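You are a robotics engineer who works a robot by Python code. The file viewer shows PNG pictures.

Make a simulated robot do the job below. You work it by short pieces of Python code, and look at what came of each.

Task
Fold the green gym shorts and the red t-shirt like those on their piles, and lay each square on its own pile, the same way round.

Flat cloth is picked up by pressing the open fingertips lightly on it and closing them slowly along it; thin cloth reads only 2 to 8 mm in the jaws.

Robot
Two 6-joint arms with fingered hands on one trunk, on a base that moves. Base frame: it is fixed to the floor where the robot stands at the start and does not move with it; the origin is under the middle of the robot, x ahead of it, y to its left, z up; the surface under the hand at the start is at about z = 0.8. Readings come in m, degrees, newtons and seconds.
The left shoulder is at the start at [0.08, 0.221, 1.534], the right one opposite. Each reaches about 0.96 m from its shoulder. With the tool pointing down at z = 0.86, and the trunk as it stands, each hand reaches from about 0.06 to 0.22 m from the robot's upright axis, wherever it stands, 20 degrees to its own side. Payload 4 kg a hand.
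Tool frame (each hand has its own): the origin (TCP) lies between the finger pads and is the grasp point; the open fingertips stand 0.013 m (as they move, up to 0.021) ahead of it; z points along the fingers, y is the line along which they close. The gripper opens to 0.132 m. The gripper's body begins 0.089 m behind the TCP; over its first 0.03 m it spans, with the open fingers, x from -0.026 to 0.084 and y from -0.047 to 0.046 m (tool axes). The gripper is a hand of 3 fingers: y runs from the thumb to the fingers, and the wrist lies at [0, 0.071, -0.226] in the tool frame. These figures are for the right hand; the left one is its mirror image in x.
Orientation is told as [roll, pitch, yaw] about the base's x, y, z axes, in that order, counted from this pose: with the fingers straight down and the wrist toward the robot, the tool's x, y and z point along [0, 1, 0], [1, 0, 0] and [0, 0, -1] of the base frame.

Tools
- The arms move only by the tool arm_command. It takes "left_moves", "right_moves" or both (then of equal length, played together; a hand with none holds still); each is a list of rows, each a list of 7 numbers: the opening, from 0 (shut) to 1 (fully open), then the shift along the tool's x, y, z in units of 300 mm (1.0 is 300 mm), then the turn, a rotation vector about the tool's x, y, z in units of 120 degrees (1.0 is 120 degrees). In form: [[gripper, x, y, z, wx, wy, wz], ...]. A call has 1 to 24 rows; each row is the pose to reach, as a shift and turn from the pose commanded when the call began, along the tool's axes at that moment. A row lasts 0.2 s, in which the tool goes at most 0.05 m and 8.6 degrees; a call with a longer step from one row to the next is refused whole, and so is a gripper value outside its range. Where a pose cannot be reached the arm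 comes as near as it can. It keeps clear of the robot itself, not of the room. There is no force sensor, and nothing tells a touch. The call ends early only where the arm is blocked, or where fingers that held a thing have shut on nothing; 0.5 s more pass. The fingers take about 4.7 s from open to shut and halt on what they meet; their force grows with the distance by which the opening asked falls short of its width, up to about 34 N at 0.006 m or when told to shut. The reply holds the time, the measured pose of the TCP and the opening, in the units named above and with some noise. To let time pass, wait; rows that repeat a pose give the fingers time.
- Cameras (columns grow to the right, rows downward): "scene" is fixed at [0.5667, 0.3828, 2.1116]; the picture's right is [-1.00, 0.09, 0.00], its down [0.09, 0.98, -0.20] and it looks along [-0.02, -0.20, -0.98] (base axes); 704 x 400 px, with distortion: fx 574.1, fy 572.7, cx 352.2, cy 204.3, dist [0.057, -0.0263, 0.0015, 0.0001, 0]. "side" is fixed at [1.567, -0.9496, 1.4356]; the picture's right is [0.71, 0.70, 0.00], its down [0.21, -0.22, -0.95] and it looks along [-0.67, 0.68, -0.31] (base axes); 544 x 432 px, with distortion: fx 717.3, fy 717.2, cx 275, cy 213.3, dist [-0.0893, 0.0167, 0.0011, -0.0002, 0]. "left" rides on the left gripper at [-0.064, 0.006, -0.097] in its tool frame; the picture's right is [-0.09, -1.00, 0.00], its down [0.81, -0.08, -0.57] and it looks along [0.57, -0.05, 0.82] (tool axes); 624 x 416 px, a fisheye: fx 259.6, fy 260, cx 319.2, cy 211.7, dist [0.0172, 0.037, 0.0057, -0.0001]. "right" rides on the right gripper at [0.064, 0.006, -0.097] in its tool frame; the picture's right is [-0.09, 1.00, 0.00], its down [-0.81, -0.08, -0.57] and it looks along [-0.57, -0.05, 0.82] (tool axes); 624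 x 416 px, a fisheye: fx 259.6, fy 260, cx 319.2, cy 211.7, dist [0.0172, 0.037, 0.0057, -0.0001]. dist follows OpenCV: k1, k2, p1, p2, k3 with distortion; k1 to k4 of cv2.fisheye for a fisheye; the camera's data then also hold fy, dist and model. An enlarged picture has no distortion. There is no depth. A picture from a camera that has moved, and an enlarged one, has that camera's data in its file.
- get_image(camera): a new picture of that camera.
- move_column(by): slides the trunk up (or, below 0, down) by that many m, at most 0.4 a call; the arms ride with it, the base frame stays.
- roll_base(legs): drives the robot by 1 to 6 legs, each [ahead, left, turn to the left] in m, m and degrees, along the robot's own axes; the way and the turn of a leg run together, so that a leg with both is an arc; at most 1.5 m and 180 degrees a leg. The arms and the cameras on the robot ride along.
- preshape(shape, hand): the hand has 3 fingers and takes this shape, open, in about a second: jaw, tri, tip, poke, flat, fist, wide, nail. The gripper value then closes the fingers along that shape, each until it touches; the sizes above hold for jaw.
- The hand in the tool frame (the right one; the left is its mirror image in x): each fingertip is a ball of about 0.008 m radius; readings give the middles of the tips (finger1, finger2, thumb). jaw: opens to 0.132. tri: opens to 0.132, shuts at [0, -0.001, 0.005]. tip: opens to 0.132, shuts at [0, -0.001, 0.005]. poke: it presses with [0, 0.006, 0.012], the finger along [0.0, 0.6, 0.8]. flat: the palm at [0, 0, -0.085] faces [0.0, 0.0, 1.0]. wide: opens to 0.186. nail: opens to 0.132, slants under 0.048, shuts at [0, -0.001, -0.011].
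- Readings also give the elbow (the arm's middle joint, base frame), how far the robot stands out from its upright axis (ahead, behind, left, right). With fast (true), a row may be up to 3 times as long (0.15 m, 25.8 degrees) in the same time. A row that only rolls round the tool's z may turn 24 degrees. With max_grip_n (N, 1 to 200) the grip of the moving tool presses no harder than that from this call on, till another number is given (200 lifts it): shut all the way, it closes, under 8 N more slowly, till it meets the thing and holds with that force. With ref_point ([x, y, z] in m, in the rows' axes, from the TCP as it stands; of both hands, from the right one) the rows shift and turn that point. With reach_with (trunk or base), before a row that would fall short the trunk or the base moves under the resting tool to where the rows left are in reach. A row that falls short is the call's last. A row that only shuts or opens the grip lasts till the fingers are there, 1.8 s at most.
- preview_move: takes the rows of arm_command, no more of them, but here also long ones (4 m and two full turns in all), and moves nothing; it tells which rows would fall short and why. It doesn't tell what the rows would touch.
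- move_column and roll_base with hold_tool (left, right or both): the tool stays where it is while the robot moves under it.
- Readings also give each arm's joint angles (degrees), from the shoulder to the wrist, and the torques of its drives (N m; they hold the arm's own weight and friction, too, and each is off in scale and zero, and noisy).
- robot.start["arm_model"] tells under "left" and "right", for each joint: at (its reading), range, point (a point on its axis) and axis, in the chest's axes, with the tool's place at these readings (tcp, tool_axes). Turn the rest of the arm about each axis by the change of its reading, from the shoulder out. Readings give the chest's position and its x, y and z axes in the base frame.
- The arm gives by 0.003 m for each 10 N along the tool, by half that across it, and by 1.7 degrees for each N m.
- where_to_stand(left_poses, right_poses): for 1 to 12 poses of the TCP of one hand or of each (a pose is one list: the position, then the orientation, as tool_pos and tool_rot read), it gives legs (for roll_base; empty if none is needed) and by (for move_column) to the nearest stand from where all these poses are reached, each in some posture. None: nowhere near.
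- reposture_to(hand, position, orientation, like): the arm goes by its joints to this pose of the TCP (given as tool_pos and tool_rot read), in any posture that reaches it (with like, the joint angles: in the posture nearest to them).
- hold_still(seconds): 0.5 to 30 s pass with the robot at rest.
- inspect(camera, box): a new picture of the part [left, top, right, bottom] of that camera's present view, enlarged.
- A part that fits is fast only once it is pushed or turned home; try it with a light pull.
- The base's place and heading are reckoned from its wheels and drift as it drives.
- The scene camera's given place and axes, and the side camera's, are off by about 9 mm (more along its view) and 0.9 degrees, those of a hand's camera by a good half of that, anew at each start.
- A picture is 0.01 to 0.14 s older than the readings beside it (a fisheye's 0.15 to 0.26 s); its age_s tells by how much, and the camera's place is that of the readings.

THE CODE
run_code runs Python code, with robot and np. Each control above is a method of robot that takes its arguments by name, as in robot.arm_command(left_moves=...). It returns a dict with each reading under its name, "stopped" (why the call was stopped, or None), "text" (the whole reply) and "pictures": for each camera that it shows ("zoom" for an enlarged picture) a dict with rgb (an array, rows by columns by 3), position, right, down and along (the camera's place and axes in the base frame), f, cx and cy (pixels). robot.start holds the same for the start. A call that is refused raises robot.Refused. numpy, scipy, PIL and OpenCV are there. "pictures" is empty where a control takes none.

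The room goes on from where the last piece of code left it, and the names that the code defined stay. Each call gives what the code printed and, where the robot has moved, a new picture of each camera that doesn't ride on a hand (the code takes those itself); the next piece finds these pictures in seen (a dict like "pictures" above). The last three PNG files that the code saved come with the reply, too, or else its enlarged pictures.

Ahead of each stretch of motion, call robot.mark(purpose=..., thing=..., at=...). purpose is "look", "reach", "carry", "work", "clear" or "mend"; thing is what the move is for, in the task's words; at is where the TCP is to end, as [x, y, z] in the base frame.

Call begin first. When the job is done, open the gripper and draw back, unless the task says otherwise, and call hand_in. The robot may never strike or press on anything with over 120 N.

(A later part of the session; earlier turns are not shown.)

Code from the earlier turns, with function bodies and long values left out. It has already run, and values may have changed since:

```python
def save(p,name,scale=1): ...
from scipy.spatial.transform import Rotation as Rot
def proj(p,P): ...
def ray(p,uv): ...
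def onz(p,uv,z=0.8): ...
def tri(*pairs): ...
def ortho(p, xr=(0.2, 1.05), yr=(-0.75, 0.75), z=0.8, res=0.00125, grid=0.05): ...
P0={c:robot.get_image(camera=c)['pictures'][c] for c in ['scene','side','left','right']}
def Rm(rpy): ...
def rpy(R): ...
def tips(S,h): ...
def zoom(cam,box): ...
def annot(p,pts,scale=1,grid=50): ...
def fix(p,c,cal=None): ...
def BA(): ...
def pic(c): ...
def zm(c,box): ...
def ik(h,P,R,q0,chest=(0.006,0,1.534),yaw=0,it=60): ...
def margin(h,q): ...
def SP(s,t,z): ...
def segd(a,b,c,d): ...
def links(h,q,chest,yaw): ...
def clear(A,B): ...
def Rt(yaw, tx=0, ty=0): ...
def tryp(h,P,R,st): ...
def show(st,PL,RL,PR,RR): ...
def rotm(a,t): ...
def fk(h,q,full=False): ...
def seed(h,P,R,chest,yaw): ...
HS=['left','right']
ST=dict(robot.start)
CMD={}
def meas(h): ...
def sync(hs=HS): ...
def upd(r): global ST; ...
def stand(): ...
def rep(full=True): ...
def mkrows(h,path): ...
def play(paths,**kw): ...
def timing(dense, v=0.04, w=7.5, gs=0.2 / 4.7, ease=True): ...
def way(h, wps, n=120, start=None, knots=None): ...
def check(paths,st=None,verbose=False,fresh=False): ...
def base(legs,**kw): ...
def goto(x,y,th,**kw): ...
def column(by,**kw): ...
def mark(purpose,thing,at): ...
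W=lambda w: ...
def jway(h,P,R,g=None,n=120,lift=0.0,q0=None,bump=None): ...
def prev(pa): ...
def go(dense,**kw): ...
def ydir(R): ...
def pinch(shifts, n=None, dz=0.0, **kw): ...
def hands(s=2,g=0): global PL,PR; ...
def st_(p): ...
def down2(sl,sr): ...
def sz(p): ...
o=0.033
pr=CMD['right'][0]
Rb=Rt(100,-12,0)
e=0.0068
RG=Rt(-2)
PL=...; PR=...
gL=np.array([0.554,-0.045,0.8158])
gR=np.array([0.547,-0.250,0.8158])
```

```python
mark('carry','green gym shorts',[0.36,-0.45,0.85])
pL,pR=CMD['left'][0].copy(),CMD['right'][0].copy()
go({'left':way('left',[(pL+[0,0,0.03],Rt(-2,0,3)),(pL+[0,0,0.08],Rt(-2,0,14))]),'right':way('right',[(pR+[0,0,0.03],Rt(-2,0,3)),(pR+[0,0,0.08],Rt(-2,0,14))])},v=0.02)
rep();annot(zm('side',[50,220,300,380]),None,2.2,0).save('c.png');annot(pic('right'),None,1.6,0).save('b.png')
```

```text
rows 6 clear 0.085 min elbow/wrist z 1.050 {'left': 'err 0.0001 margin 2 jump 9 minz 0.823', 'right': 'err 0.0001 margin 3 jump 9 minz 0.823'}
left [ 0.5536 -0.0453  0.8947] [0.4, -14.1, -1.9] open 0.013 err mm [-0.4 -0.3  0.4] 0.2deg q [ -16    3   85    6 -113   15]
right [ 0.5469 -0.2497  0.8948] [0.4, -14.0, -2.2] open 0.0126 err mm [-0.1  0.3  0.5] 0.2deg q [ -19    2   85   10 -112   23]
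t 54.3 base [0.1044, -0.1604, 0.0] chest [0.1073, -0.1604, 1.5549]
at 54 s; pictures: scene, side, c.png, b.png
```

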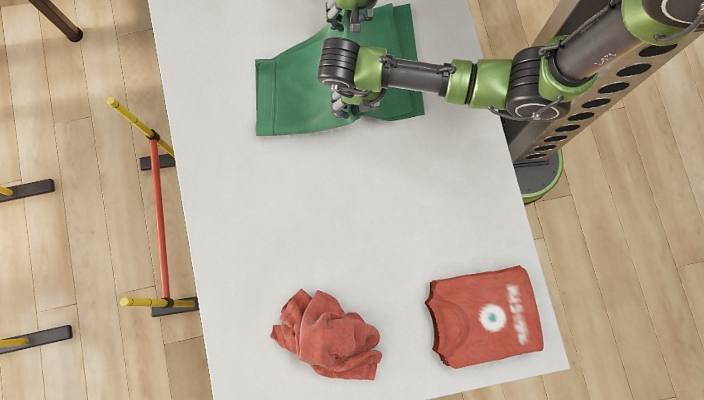

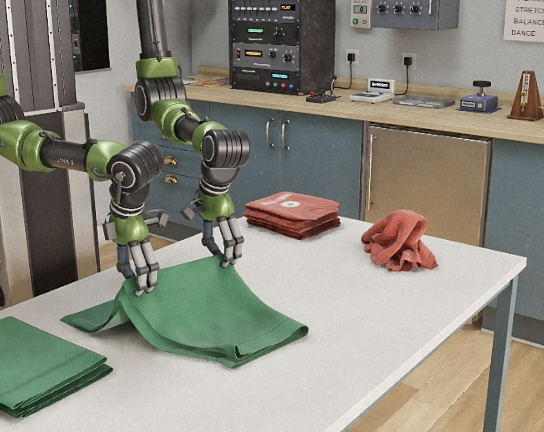

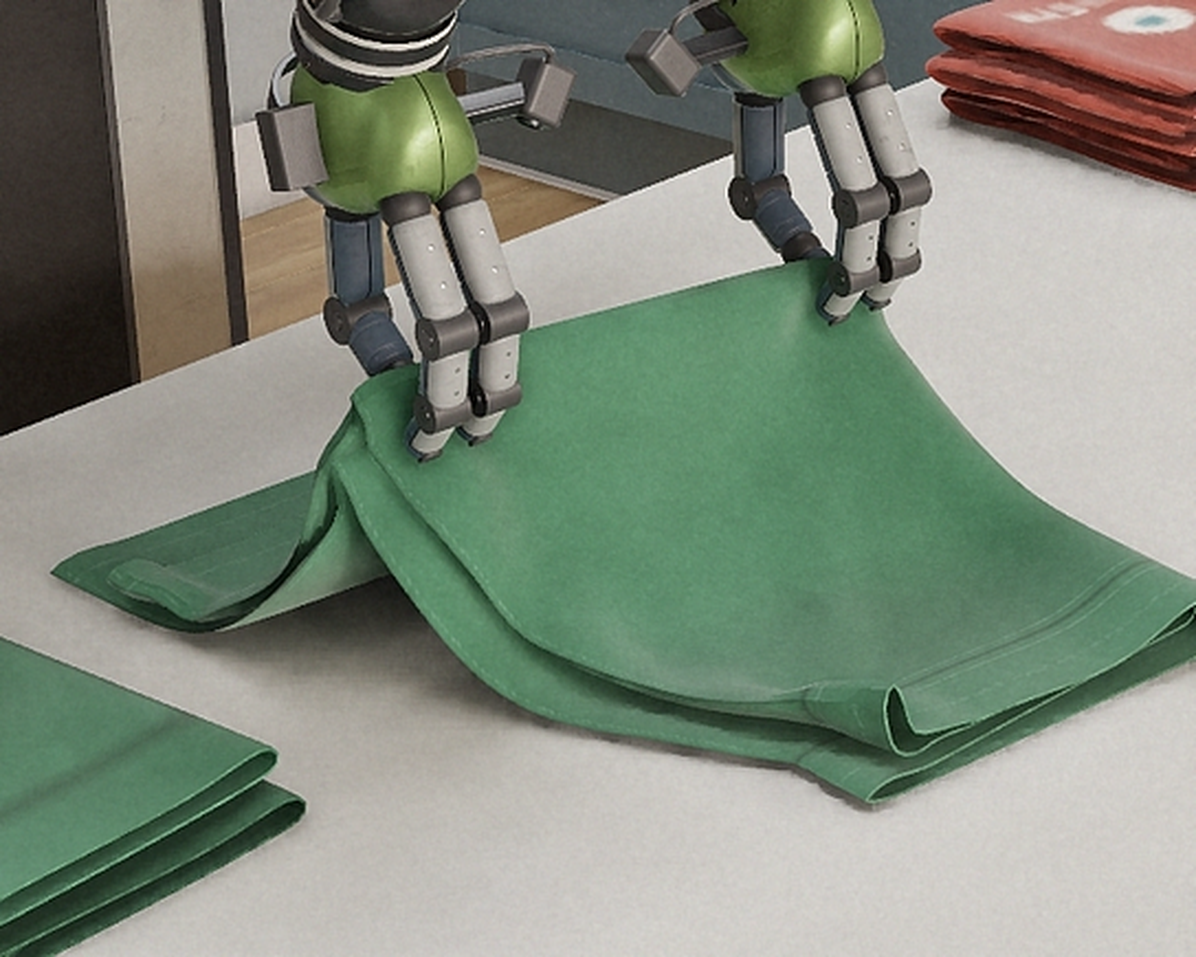

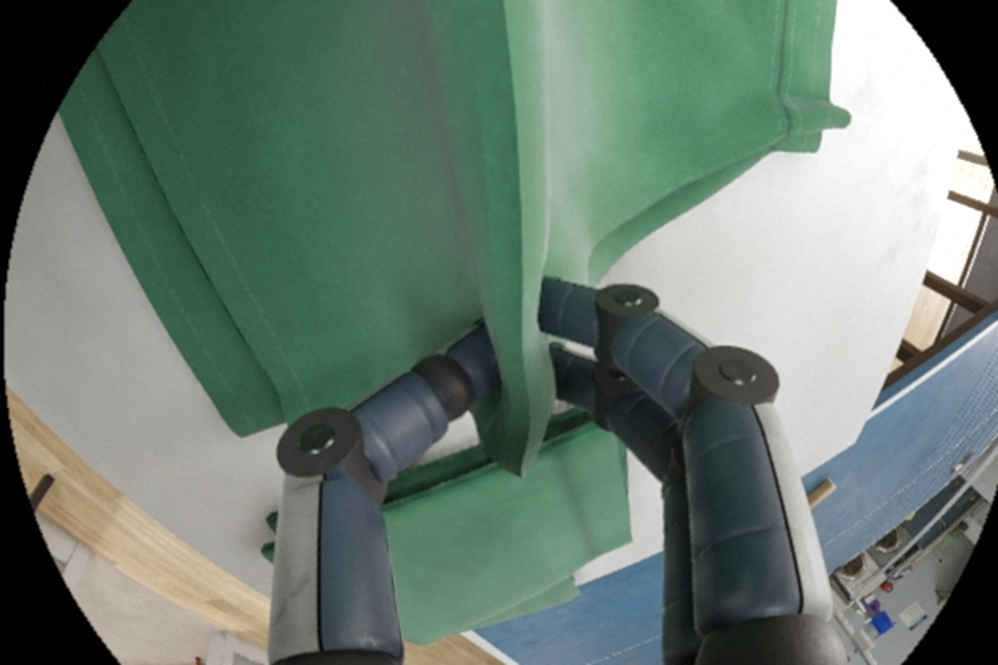

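```python
ortho(fix(P0['right'],'right'),xr=(-0.8,1.4),yr=(-2.0,0.0),z=0.0,res=0.003,grid=0.2).save('a.png')
R0r=fix(P0['right'],'right');print([onz(R0r,uv,0.76).round(2) for uv in [(255,340),(285,385),(320,415),(545,275),(620,250)]])
aP=np.radians(8.5);dP=np.array([np.cos(aP),np.sin(aP),0]);nP=np.array([-dP[1],dP[0],0]);NP=np.array([0.348,-0.412,0])
def PP(s,t,z): return NP+s*dP+t*nP+[0,0,z]
sp=np.linalg.norm(pL-pR);print(sp)
stP=(-0.04,-0.59,8.5,1.555)
def drape(t,first):
    pts=[(0.295,1.11,52),(0.25,1.062,54),(0.15,0.968,58),(0.07,0.893,62),(0.022,0.855,66)]
    return [(PP(s,t,z),Rt(8.5,0,0) if 0 else Rot.from_euler('z',8.5,degrees=True).as_matrix()@Rt(0,0,ln),0) for s,z,ln in pts[first:]]
dd={h:way(h,drape(t,1),start=drape(t,0)[0]) for h,t in (('left',-0.026),('right',-0.026-sp))}
check(timing(dd,v=0.03),stP,verbose=True,fresh=True)
```

```text
[array([ 0.42, -0.81,  0.76]), array([ 0.43, -1.25,  0.76]), array([ 0.53, -1.91,  0.76]), array([ 1.29, -0.64,  0.76]), array([ 1.64, -0.6 ,  0.76])]
0.2051194773784294
0 left [ 0.634 -0.396  1.099] [-15  20  89  -3 -97  14] 0.000
0 right [ 0.664 -0.598  1.099] [-13  19  90  -3 -97  12] 0.000
1 left [ 0.614 -0.399  1.077] [-16  16  91  -4 -94  15] 0.000
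1 right [ 0.644 -0.601  1.077] [-13  15  92  -3 -94  13] 0.000
2 left [ 0.593 -0.402  1.056] [-16  12  92  -4 -91  16] 0.000
2 right [ 0.624 -0.605  1.056] [-14  11  93  -3 -91  13] 0.000
3 left [ 0.572 -0.405  1.036] [-17   8  94  -4 -87  17] 0.000
3 right [ 0.602 -0.608  1.036] [-15   7  95  -4 -87  14] 0.000
4 left [ 0.551 -0.408  1.015] [-18   4  95  -5 -84  18] 0.000
4 right [ 0.581 -0.611  1.015] [-16   3  96  -4 -84  16] 0.000
5 left [ 0.529 -0.411  0.995] [-19   1  95  -6 -80  20] 0.000
5 right [ 0.559 -0.614  0.995] [-17   0  96  -5 -80  17] 0.000
6 left [ 0.508 -0.414  0.975] [-21  -3  95  -6 -76  21] 0.000
6 right [ 0.538 -0.617  0.975] [-18  -4  96  -5 -76  18] 0.000
7 left [ 0.486 -0.418  0.955] [-22  -6  94  -7 -71  23] 0.000
7 right [ 0.516 -0.621  0.955] [-19  -7  95  -6 -71  20] 0.000
8 left [ 0.465 -0.421  0.934] [-24  -9  93  -8 -67  26] 0.000
8 right [ 0.495 -0.624  0.934] [-21 -10  94  -7 -66  22] 0.000
9 left [ 0.444 -0.424  0.914] [-26 -11  91 -10 -62  29] 0.000
9 right [ 0.474 -0.627  0.914] [-22 -12  93  -9 -61  25] 0.000
10 left [ 0.422 -0.427  0.894] [-28 -14  89 -12 -57  33] 0.000
10 right [ 0.452 -0.63   0.894] [-24 -15  90 -11 -56  29] 0.000
11 left [ 0.399 -0.431  0.875] [-31 -16  87 -15 -52  39] 0.000
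11 right [ 0.43  -0.633  0.875] [-27 -17  88 -14 -51  34] 0.000
12 left [ 0.382 -0.433  0.861] [-34 -17  84 -18 -48  44] 0.000
12 right [ 0.412 -0.636  0.861] [-30 -18  85 -17 -46  39] 0.000
13 left [ 0.374 -0.434  0.855] [-36 -17  83 -21 -46  47] 0.000
13 right [ 0.404 -0.637  0.855] [-31 -19  84 -19 -44  42] 0.000
rows 14 clear 0.085 min elbow/wrist z 1.011 {'left': 'err 0.0001 margin 18 jump 6 minz 0.855', 'right': 'err 0.0001 margin 18 jump 5 minz 0.855'}
at 54 s; pictures: a.png
```

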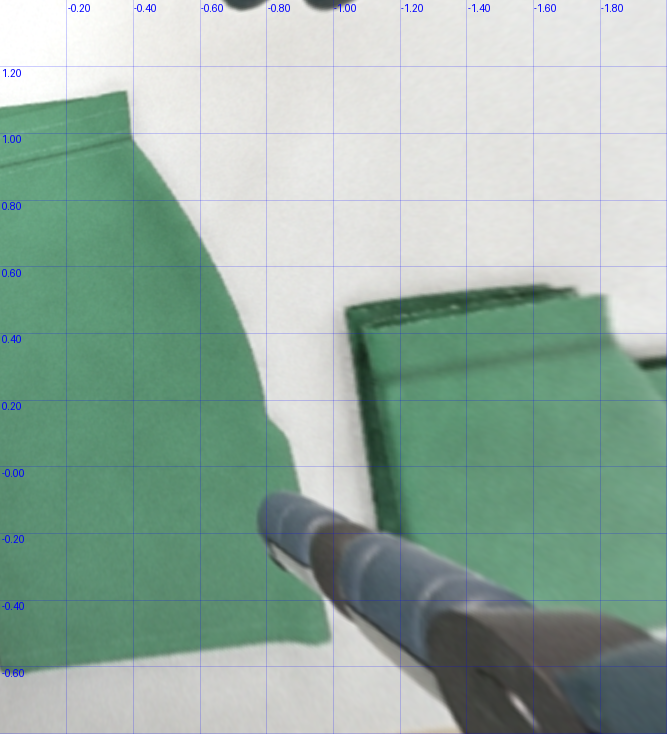

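```python
def Rz(a): return Rot.from_euler('z',a,degrees=True).as_matrix()
def back_to_now(p,R,stn):
    bx,by,bt=ST['robot x, y, heading'];M=Rz(bt-stn[2])
    return M@(p-[stn[0],stn[1],0])+[bx,by,0],M@R
dn={}
for h,t in (('left',-0.026),('right',-0.026-sp)):
    p,R,_=drape(t,0)[0];p,R=back_to_now(p+[0,0,0.015],R,stP);p0=CMD[h][0];print(p)
    dn[h]=way(h,[(p0+[0.005,0,0.08],Rt(-1,0,32)),(np.array([p0[0]+0.05,(p0[1]+p[1])/2,1.08]),Rt(0,0,49)),(p,R)],knots=[0,1,2,3.6])
if go(dn,v=0.03):
    rep();goto(*stP[:3]);rep();hands(2,50)
```

```text
[ 0.80944823 -0.06770523  1.125     ]
[ 0.80944823 -0.27282471  1.125     ]
rows 16 clear 0.085 min elbow/wrist z 1.145 {'left': 'err 0.0001 margin 3 jump 9 minz 0.908', 'right': 'err 0.0001 margin 4 jump 9 minz 0.908'}
left [ 0.8095 -0.0677  1.1256] [-0.2, -52.1, 0.2] open 0.013 err mm [0.1 0.  0.6] 0.2deg q [ -15   22   92   -3 -101   14]
right [ 0.8095 -0.2729  1.1256] [0.0, -52.1, 0.1] open 0.0126 err mm [ 0.1 -0.1  0.6] 0.1deg q [ -12   21   93   -3 -102   12]
t 58.0 base [0.1044, -0.1604, 0.0] chest [0.1092, -0.1606, 1.5549]
left [ 0.6415 -0.3782  1.1255] [-0.1, -52.1, 9.4] open 0.013 err mm [0. 0. 0.] 0.0deg q [ -15   22   92   -3 -101   14]
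right [ 0.6746 -0.5807  1.1253] [0.1, -52.1, 9.3] open 0.0124 err mm [0. 0. 0.] 0.0deg q [ -12   21   93   -3 -102   12]
t 61.4 base [-0.0366, -0.5818, 9.6] chest [-0.0346, -0.583, 1.5549]
at 62 s; pictures: scene, side, a.png, b.png
```

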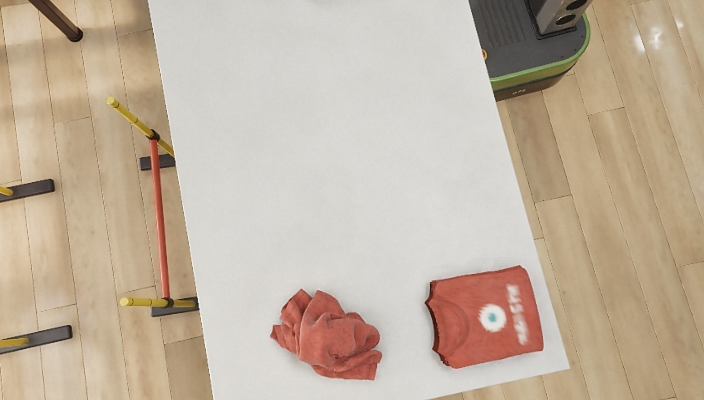

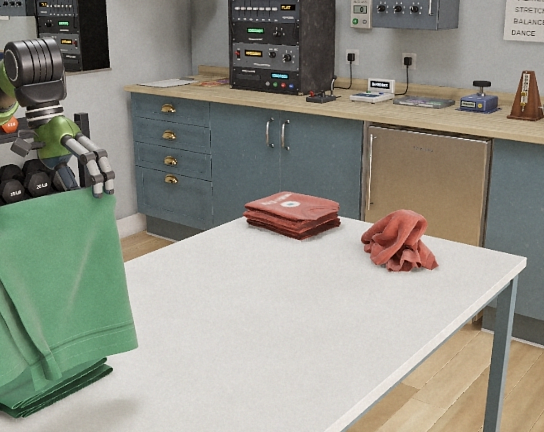

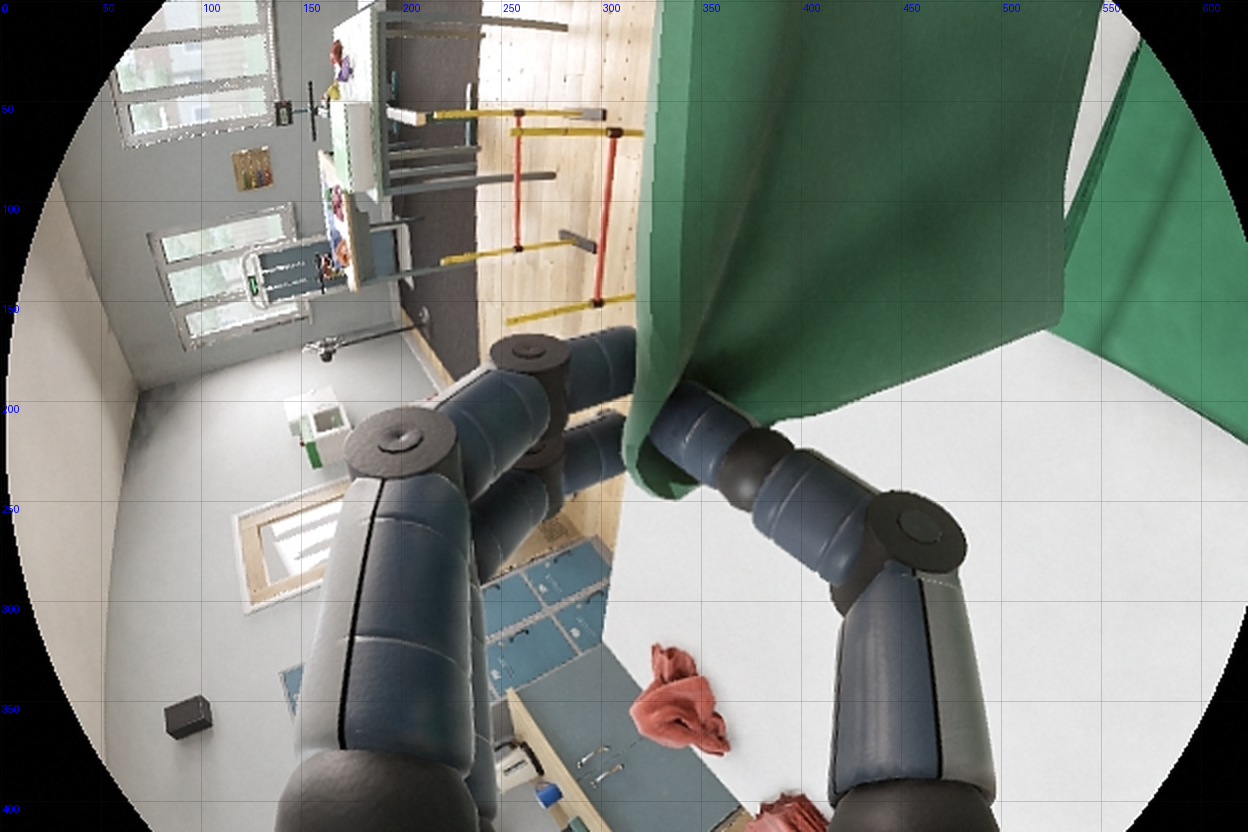

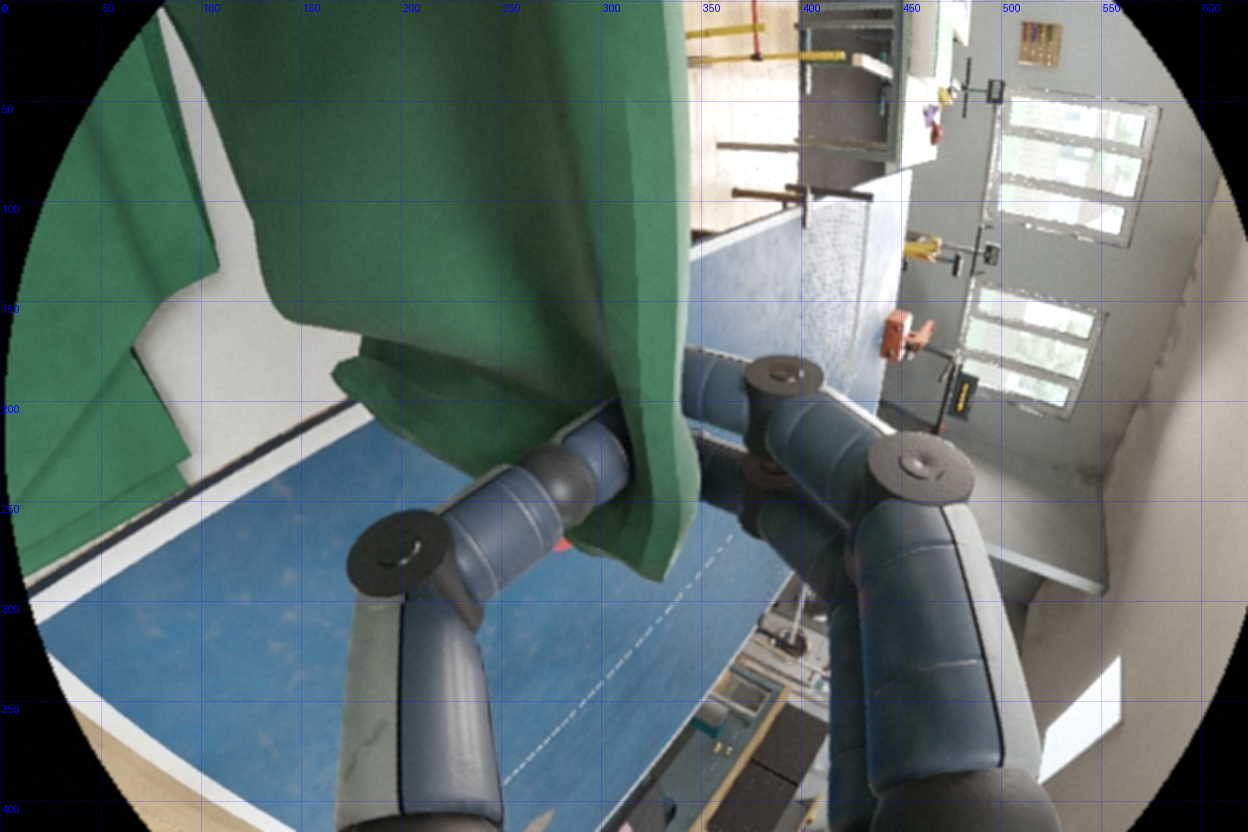

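```python
print('top centre',onz(PL,(521,164),0.8213),'true 0.6099 -0.3713');print('top outer',onz(PR,(109,134),0.823),'true 0.6376 -0.562');print('TFL',onz(PL,(300.5,319),0.8),'true .891 .635')
print('edge',onz(PL,(622,222),0.821),onz(PL,(560,183),0.821),'hem',onz(PR,(95,227),0.818),onz(PR,(93,243),0.818))
Zs=zm('side',[50,140,150,220]);annot(Zs,list(tips(ST,'left')),1.6).save('a.png')
annot(zm('side',[0,170,200,432]),None,2,0).save('b.png')
```

```text
top centre [ 0.60614572 -0.36841099  0.8213    ] true 0.6099 -0.3713
top outer [ 0.64074607 -0.55670475  0.823     ] true 0.6376 -0.562
TFL [0.88832256 0.6294262  0.8       ] true .891 .635
edge [ 0.46401275 -0.38949196  0.821     ] [ 0.55149195 -0.37891926  0.821     ] hem [ 0.58951727 -0.6665744   0.818     ] [ 0.57870159 -0.68638253  0.818     ]
at 64 s; pictures: a.png, b.png
```

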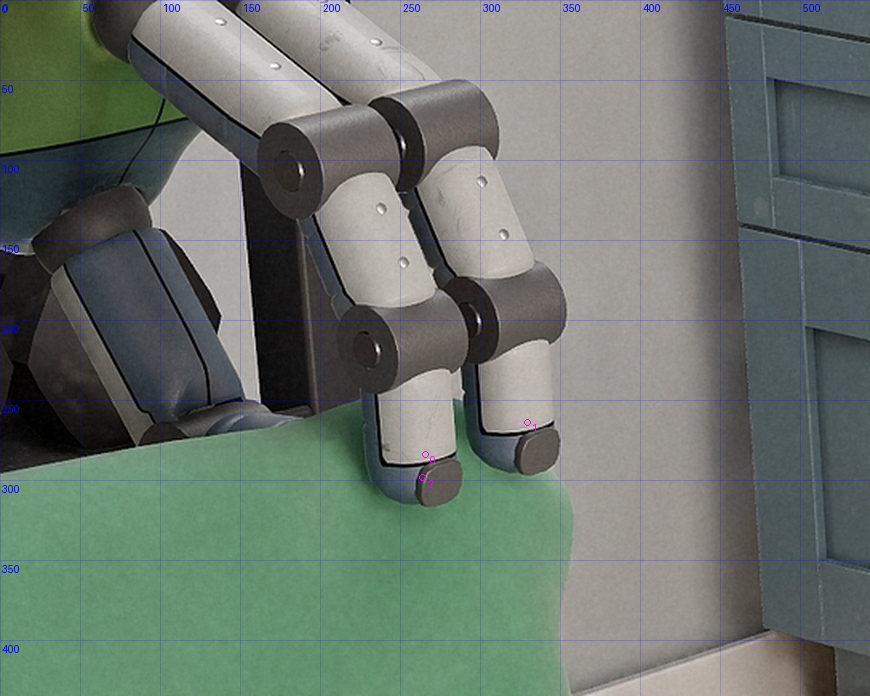

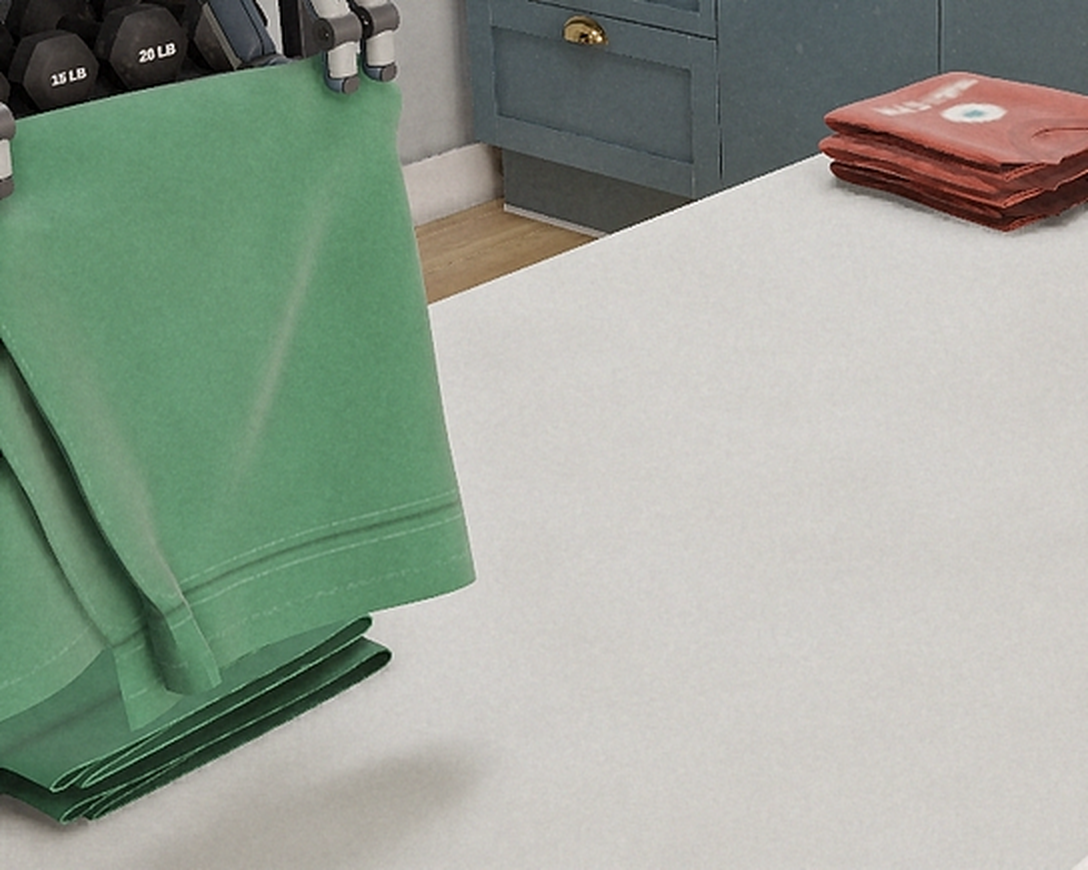

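```python
NP=np.array([0.348,-0.408,0]);aP=np.radians(8.5)
def RP(ln): return Rz(8.5)@Rt(0,0,ln)
TS={'left':-0.026,'right':-0.026-sp}
mark('carry','green gym shorts',PP(0.022,TS['left'],0.855))
pts=[(0.245,1.078,54),(0.195,1.028,56),(0.125,0.96,60),(0.05,0.888,64)]
if go({h:way(h,[(PP(s,t,z),RP(ln)) for s,z,ln in pts],knots=[0,1,2,3.4,4.9]) for h,t in TS.items()},v=0.022):
    rep();hands(2,50);annot(zm('side',[0,270,170,432]),None,2,0).save('c.png')
```

```text
rows 18 clear 0.085 min elbow/wrist z 1.050 {'left': 'err 0.0001 margin 15 jump 3 minz 0.888', 'right': 'err 0.0001 margin 14 jump 4 minz 0.888'}
left [ 0.4018 -0.4252  0.8883] [0.2, -64.0, 8.3] open 0.013 err mm [0.5 1.1 0.3] 0.1deg q [-33 -16  90 -16 -54  39]
right [ 0.4319 -0.6288  0.8881] [-0.6, -64.0, 9.1] open 0.0124 err mm [0.3 0.4 0.1] 0.3deg q [-26 -19  92 -14 -52  34]
t 68.1 base [-0.0365, -0.5817, 9.6] chest [-0.0374, -0.5821, 1.555]
at 69 s; pictures: scene, side, a.png, b.png, c.png
```

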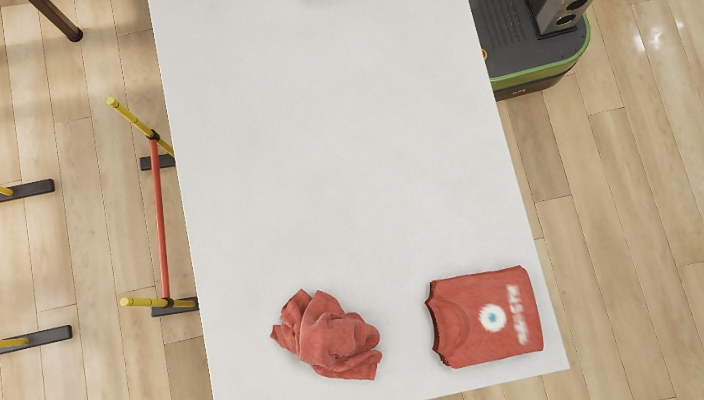

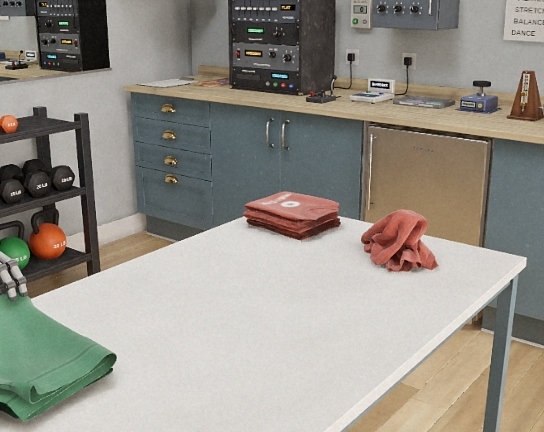

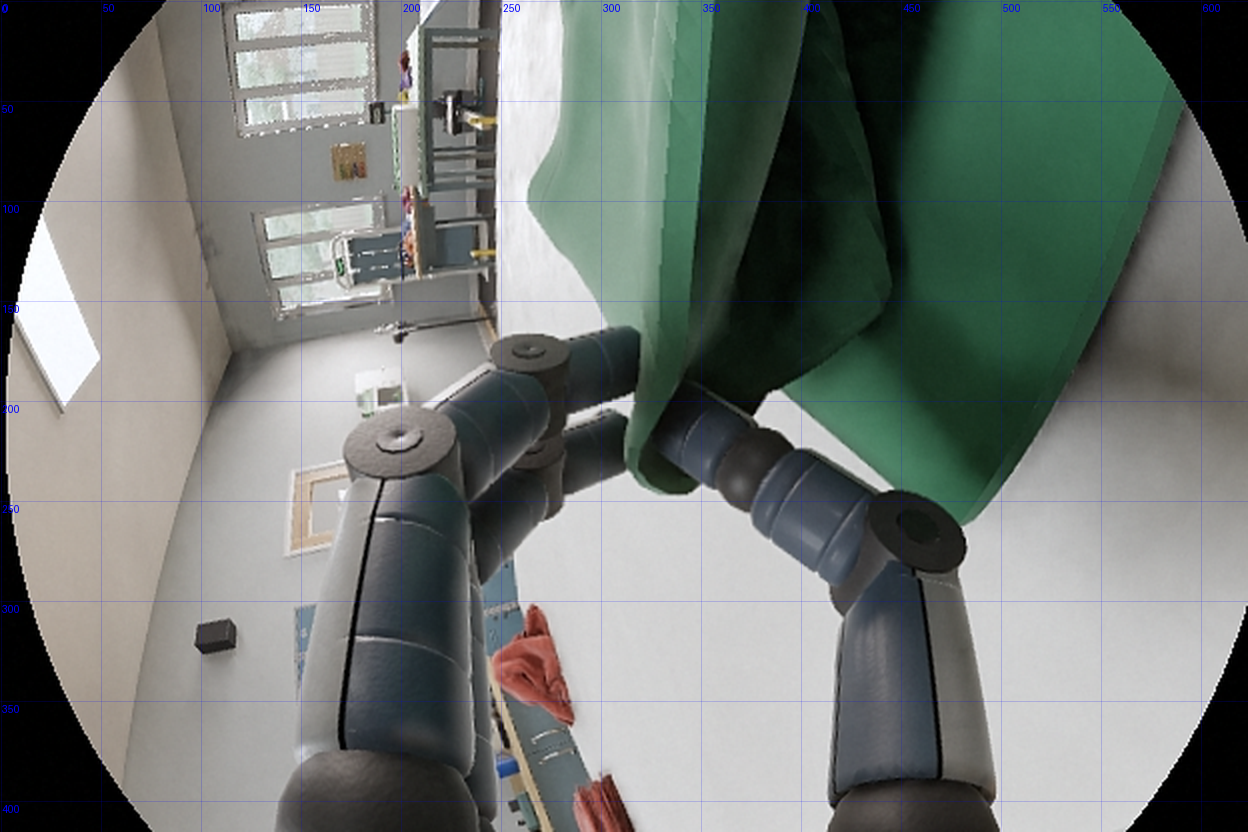

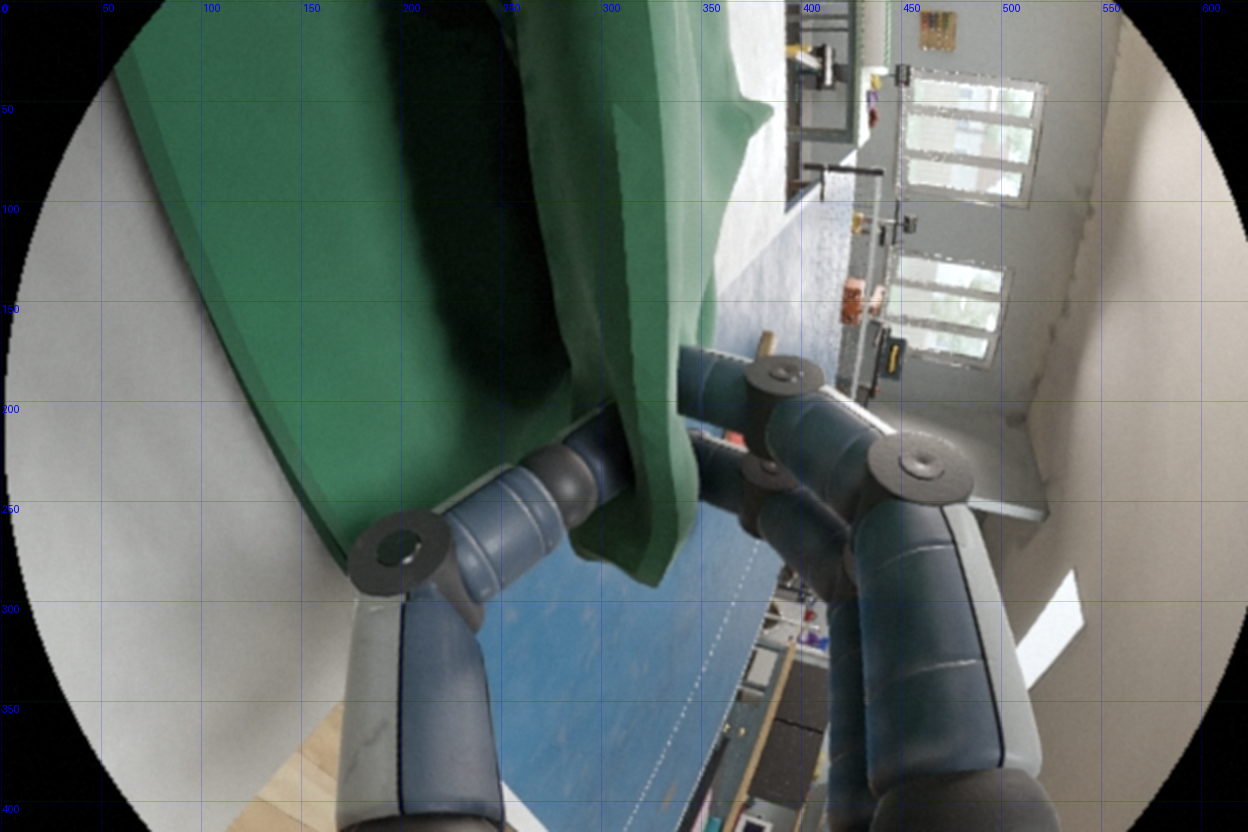

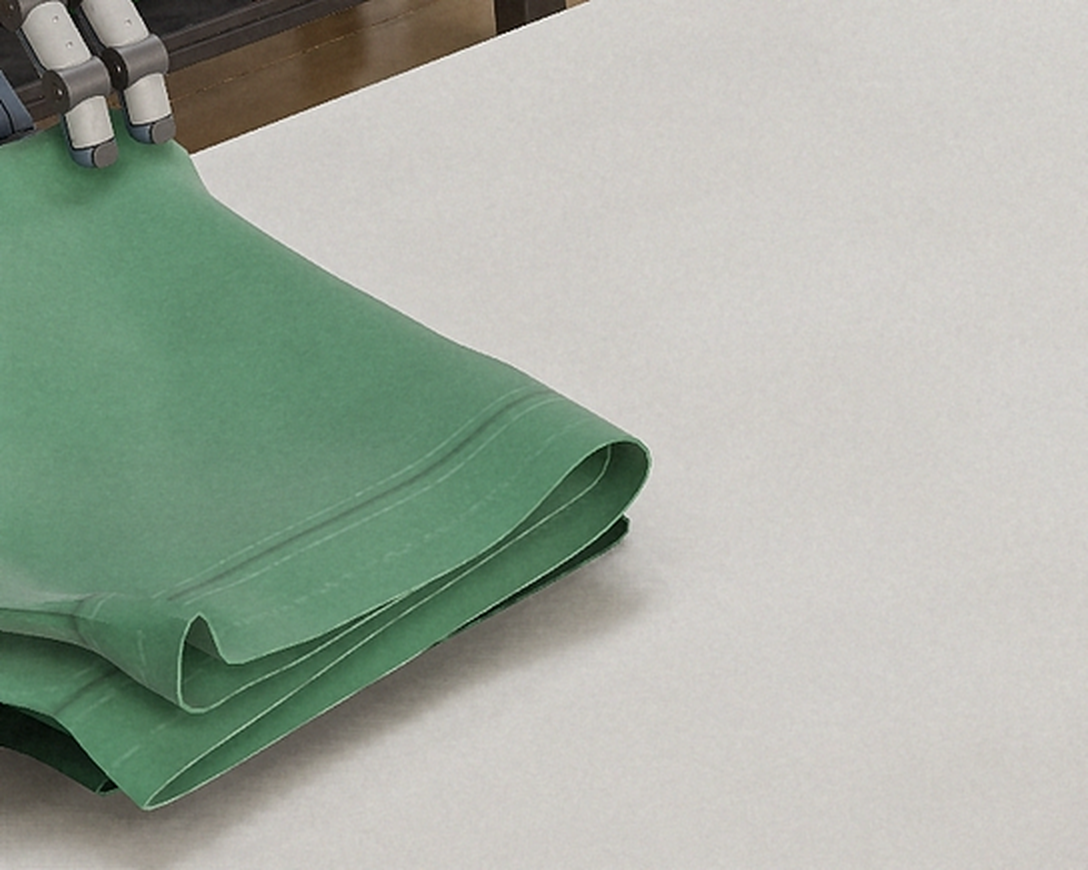

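```python
def bright(p,g=0.55):
    q=dict(p);q['rgb']=(255*(np.asarray(p['rgb'])/255.)**g).astype(np.uint8);return q
Zc=zm('side',[0,270,170,432])
def pp(p): d=p-NP;return np.round([d@dP,d@nP,p[2]],3)
print('waist outer',pp(onz(Zc,(74,403),0.824)),'waist centre',pp(onz(Zc,(325,232),0.836)),'pile near corner',pp(onz(PL,(484,260),0.824)),pp(onz(PL,(590,50),0.824)),pp(onz(PR,(175,285),0.824)),pp(onz(PR,(58,35),0.824)))
print('pile top centre',pp(np.array([0.6099,-0.3713+.003,0.8213])),pp(np.array([0.6376,-0.559,0.823])))
Zl=zm('left',[330,0,520,220]);annot(bright(Zl),None,1.6).save('a.png')
Zr=zm('right',[150,0,340,230]);annot(bright(Zr),None,1.6).save('b.png')
```

```text
waist outer [ 0.309 -0.205  0.824] waist centre [ 0.296 -0.008  0.836] pile near corner [-0.002 -0.012  0.824] [-0.005 -0.114  0.824] [-0.003 -0.254  0.824] [-0.004 -0.136  0.824]
pile top centre [0.265 0.001 0.821] [ 0.264 -0.192  0.823]
at 74 s; pictures: a.png, b.png
```

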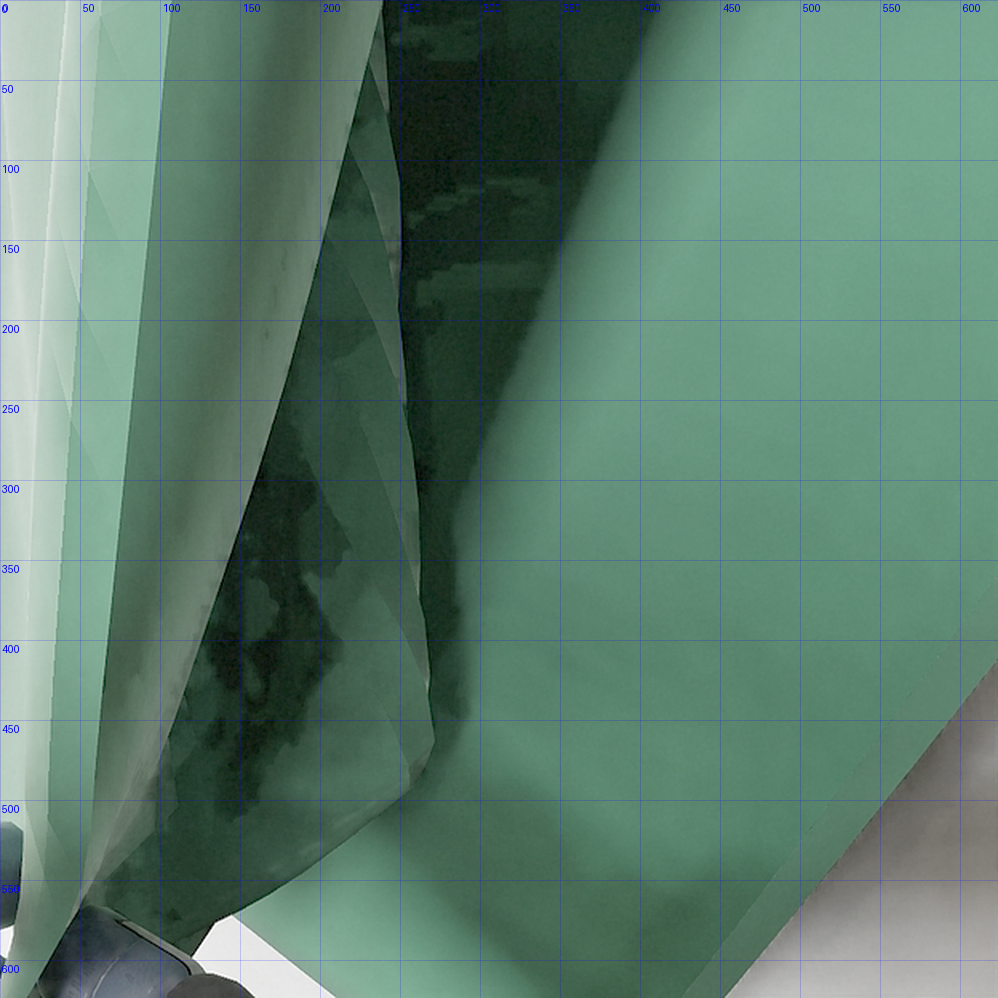

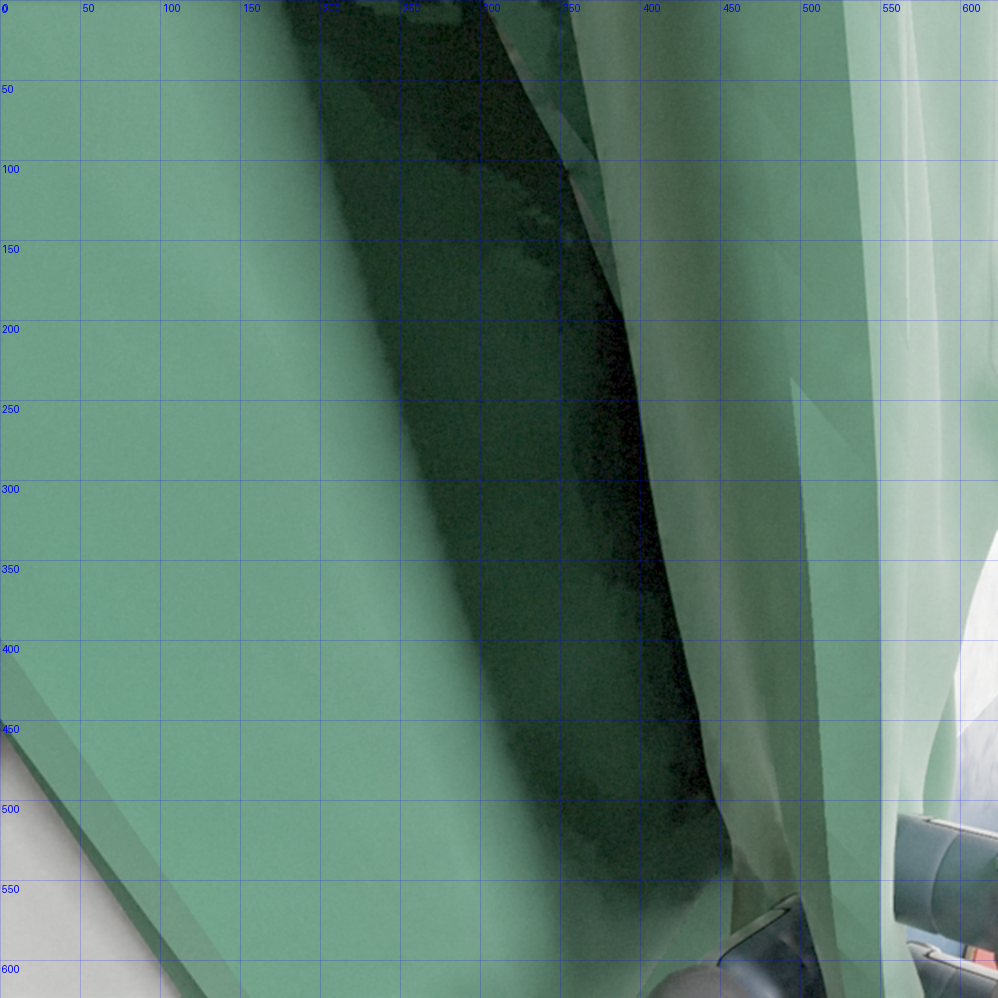

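```python
print(pp(onz(Zl,(270,465),0.828)),pp(onz(Zl,(250,150),0.828)),pp(onz(Zr,(455,540),0.828)))
TS={'left':-0.024,'right':-0.024-sp}
pts=[(0.026,0.878,66),(0.010,0.862,68)]
if go({h:way(h,[(PP(s,t,z),RP(ln)) for s,z,ln in pts]) for h,t in TS.items()},v=0.015):
    rep();PL,PR=pic('left'),pic('right');annot(bright(PL,0.7),None,1.6).save('a.png');annot(bright(PR,0.7),None,1.6).save('b.png');Zc=zm('side',[0,270,170,432]);annot(Zc,None,2).save('c.png')
```

```text
[ 0.044 -0.056  0.828] [ 0.08  -0.117  0.828] [ 0.102 -0.256  0.828]
rows 5 clear 0.085 min elbow/wrist z 1.012 {'left': 'err 0.0002 margin 47 jump 4 minz 0.862', 'right': 'err 0.0002 margin 44 jump 4 minz 0.862'}
left [ 0.3618 -0.4296  0.8624] [-0.8, -68.1, 9.4] open 0.0128 err mm [0.4 0.7 0.4] 0.4deg q [-40 -20  85 -24 -46  54]
right [ 0.3916 -0.6322  0.8621] [-0.3, -68.1, 9.0] open 0.0124 err mm [-0.2  0.9  0.1] 0.3deg q [-34 -22  87 -23 -43  49]
t 78.0 base [-0.0365, -0.5817, 9.6] chest [-0.0376, -0.5821, 1.555]
at 79 s; pictures: scene, side, a.png, b.png, c.png
```

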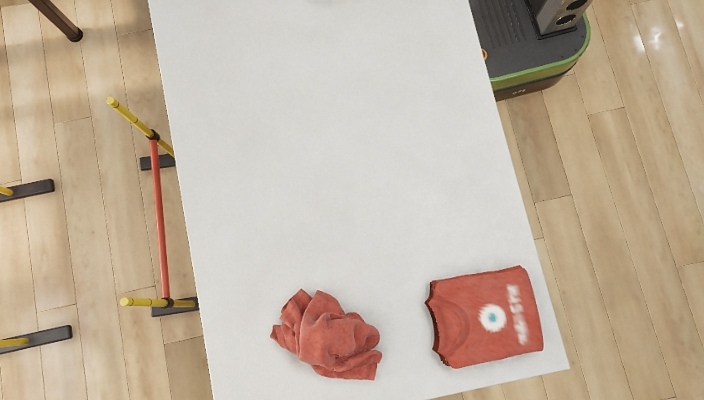

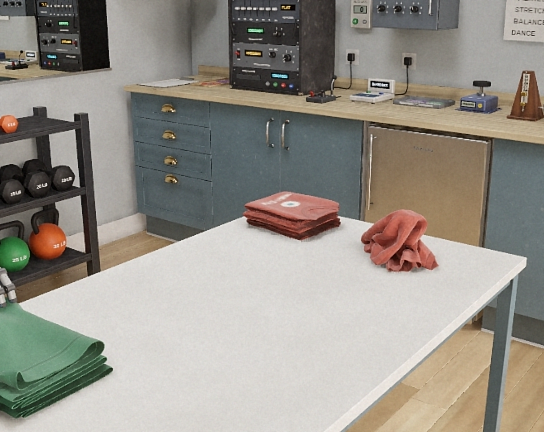

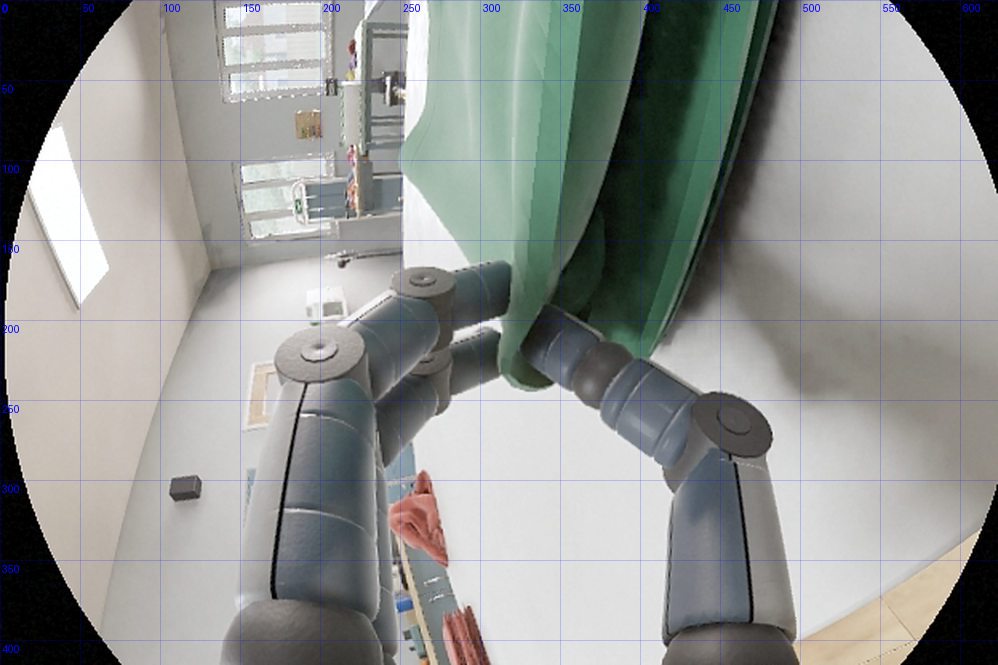

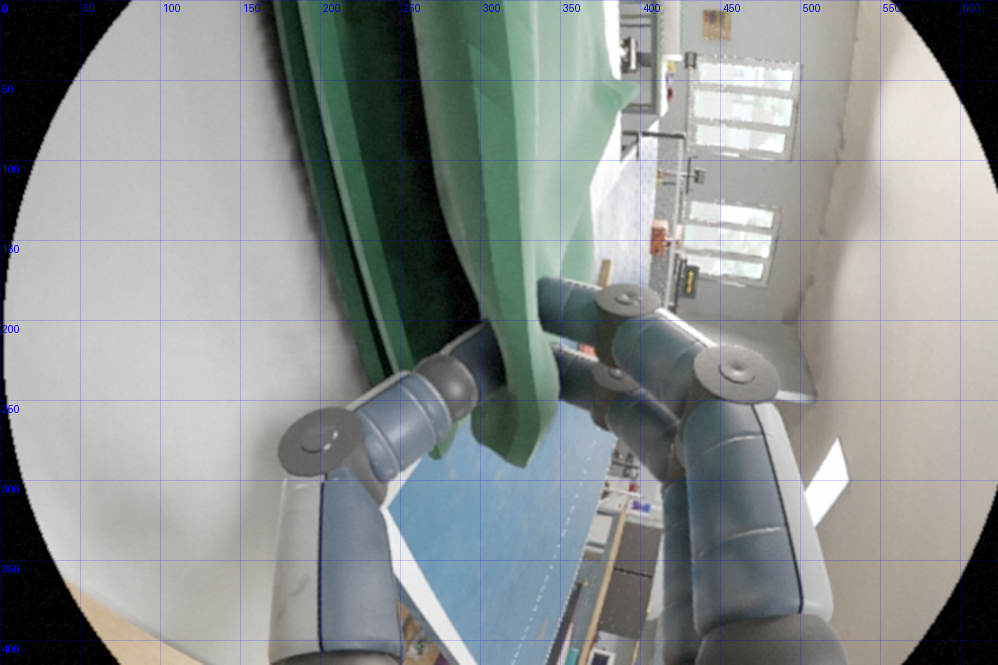

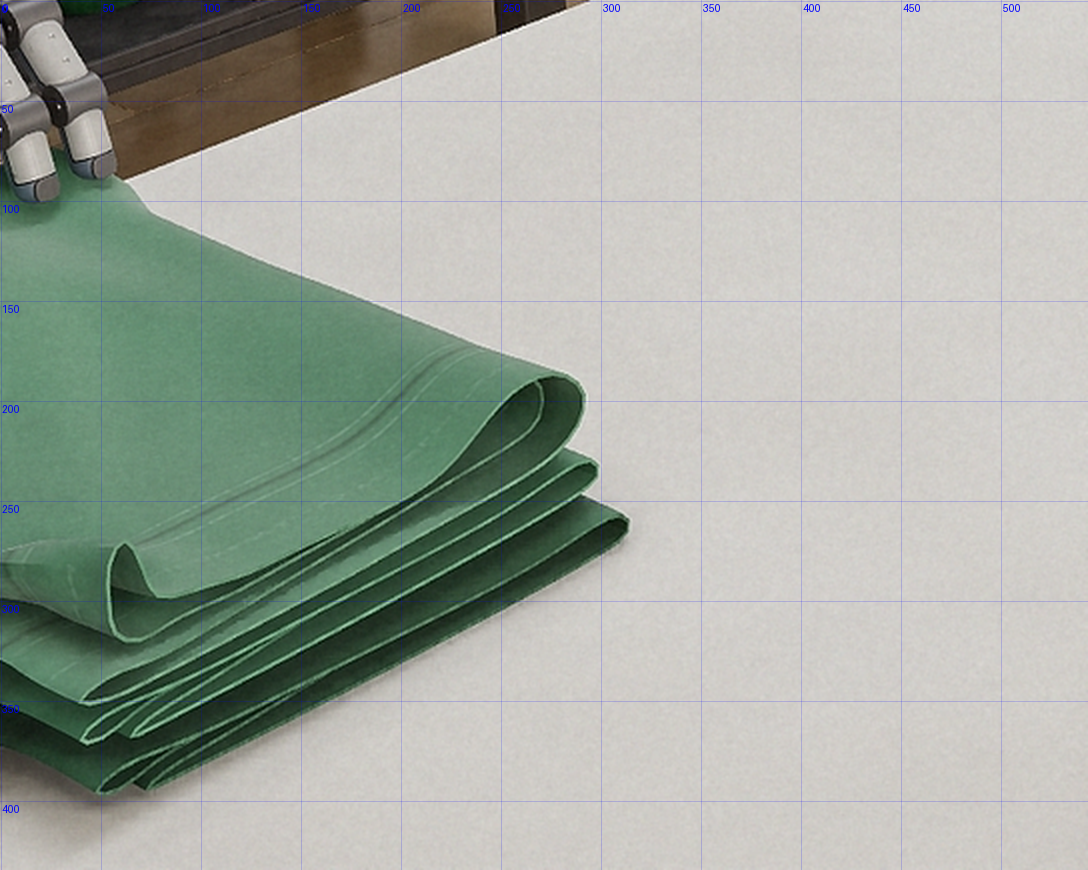

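```python
mark('clear','green gym shorts',PP(-0.03,TS['left'],0.95))
ok=go({h:way(h,[(PP(0.010,t,0.862),RP(68),W(0.016)),(PP(0.006,t,0.862),RP(68),W(0.032))]) for h,t in TS.items()},gs=W(0.008),ease=False)
ok=ok and go({h:way(h,[(PP(-0.035,t,0.866),RP(66),W(0.036)),(PP(-0.04,t,0.91),RP(52),W(0.036)),(PP(0.05,t,0.97),RP(35),W(0.03))],knots=[0,1,2,3.5]) for h,t in TS.items()},v=0.028)
rep();hands(1.6,50);Zc=zm('side',[0,270,170,432]);annot(Zc,None,2).save('c.png')
```

```text
rows 5 clear 0.085 min elbow/wrist z 1.012 {'left': 'err 0.0000 margin 47 jump 1 minz 0.862', 'right': 'err 0.0001 margin 44 jump 1 minz 0.862'}
rows 9 clear 0.085 min elbow/wrist z 1.014 {'left': 'err 0.0002 margin 11 jump 12 minz 0.862', 'right': 'err 0.0002 margin 11 jump 12 minz 0.862'}
left [ 0.4012 -0.4229  0.9701] [-0.2, -34.8, 8.8] open 0.0304 err mm [0.2 1.4 0.1] 0.3deg q [ -24   -7  106    2 -104   23]
right [ 0.4319 -0.6264  0.9703] [0.0, -34.8, 8.7] open 0.0298 err mm [0.6 0.8 0.3] 0.3deg q [ -18   -9  109    2 -104   20]
t 83.7 base [-0.0366, -0.5817, 9.6] chest [-0.0363, -0.5818, 1.555]
at 84 s; pictures: scene, side, a.png, b.png, c.png
```

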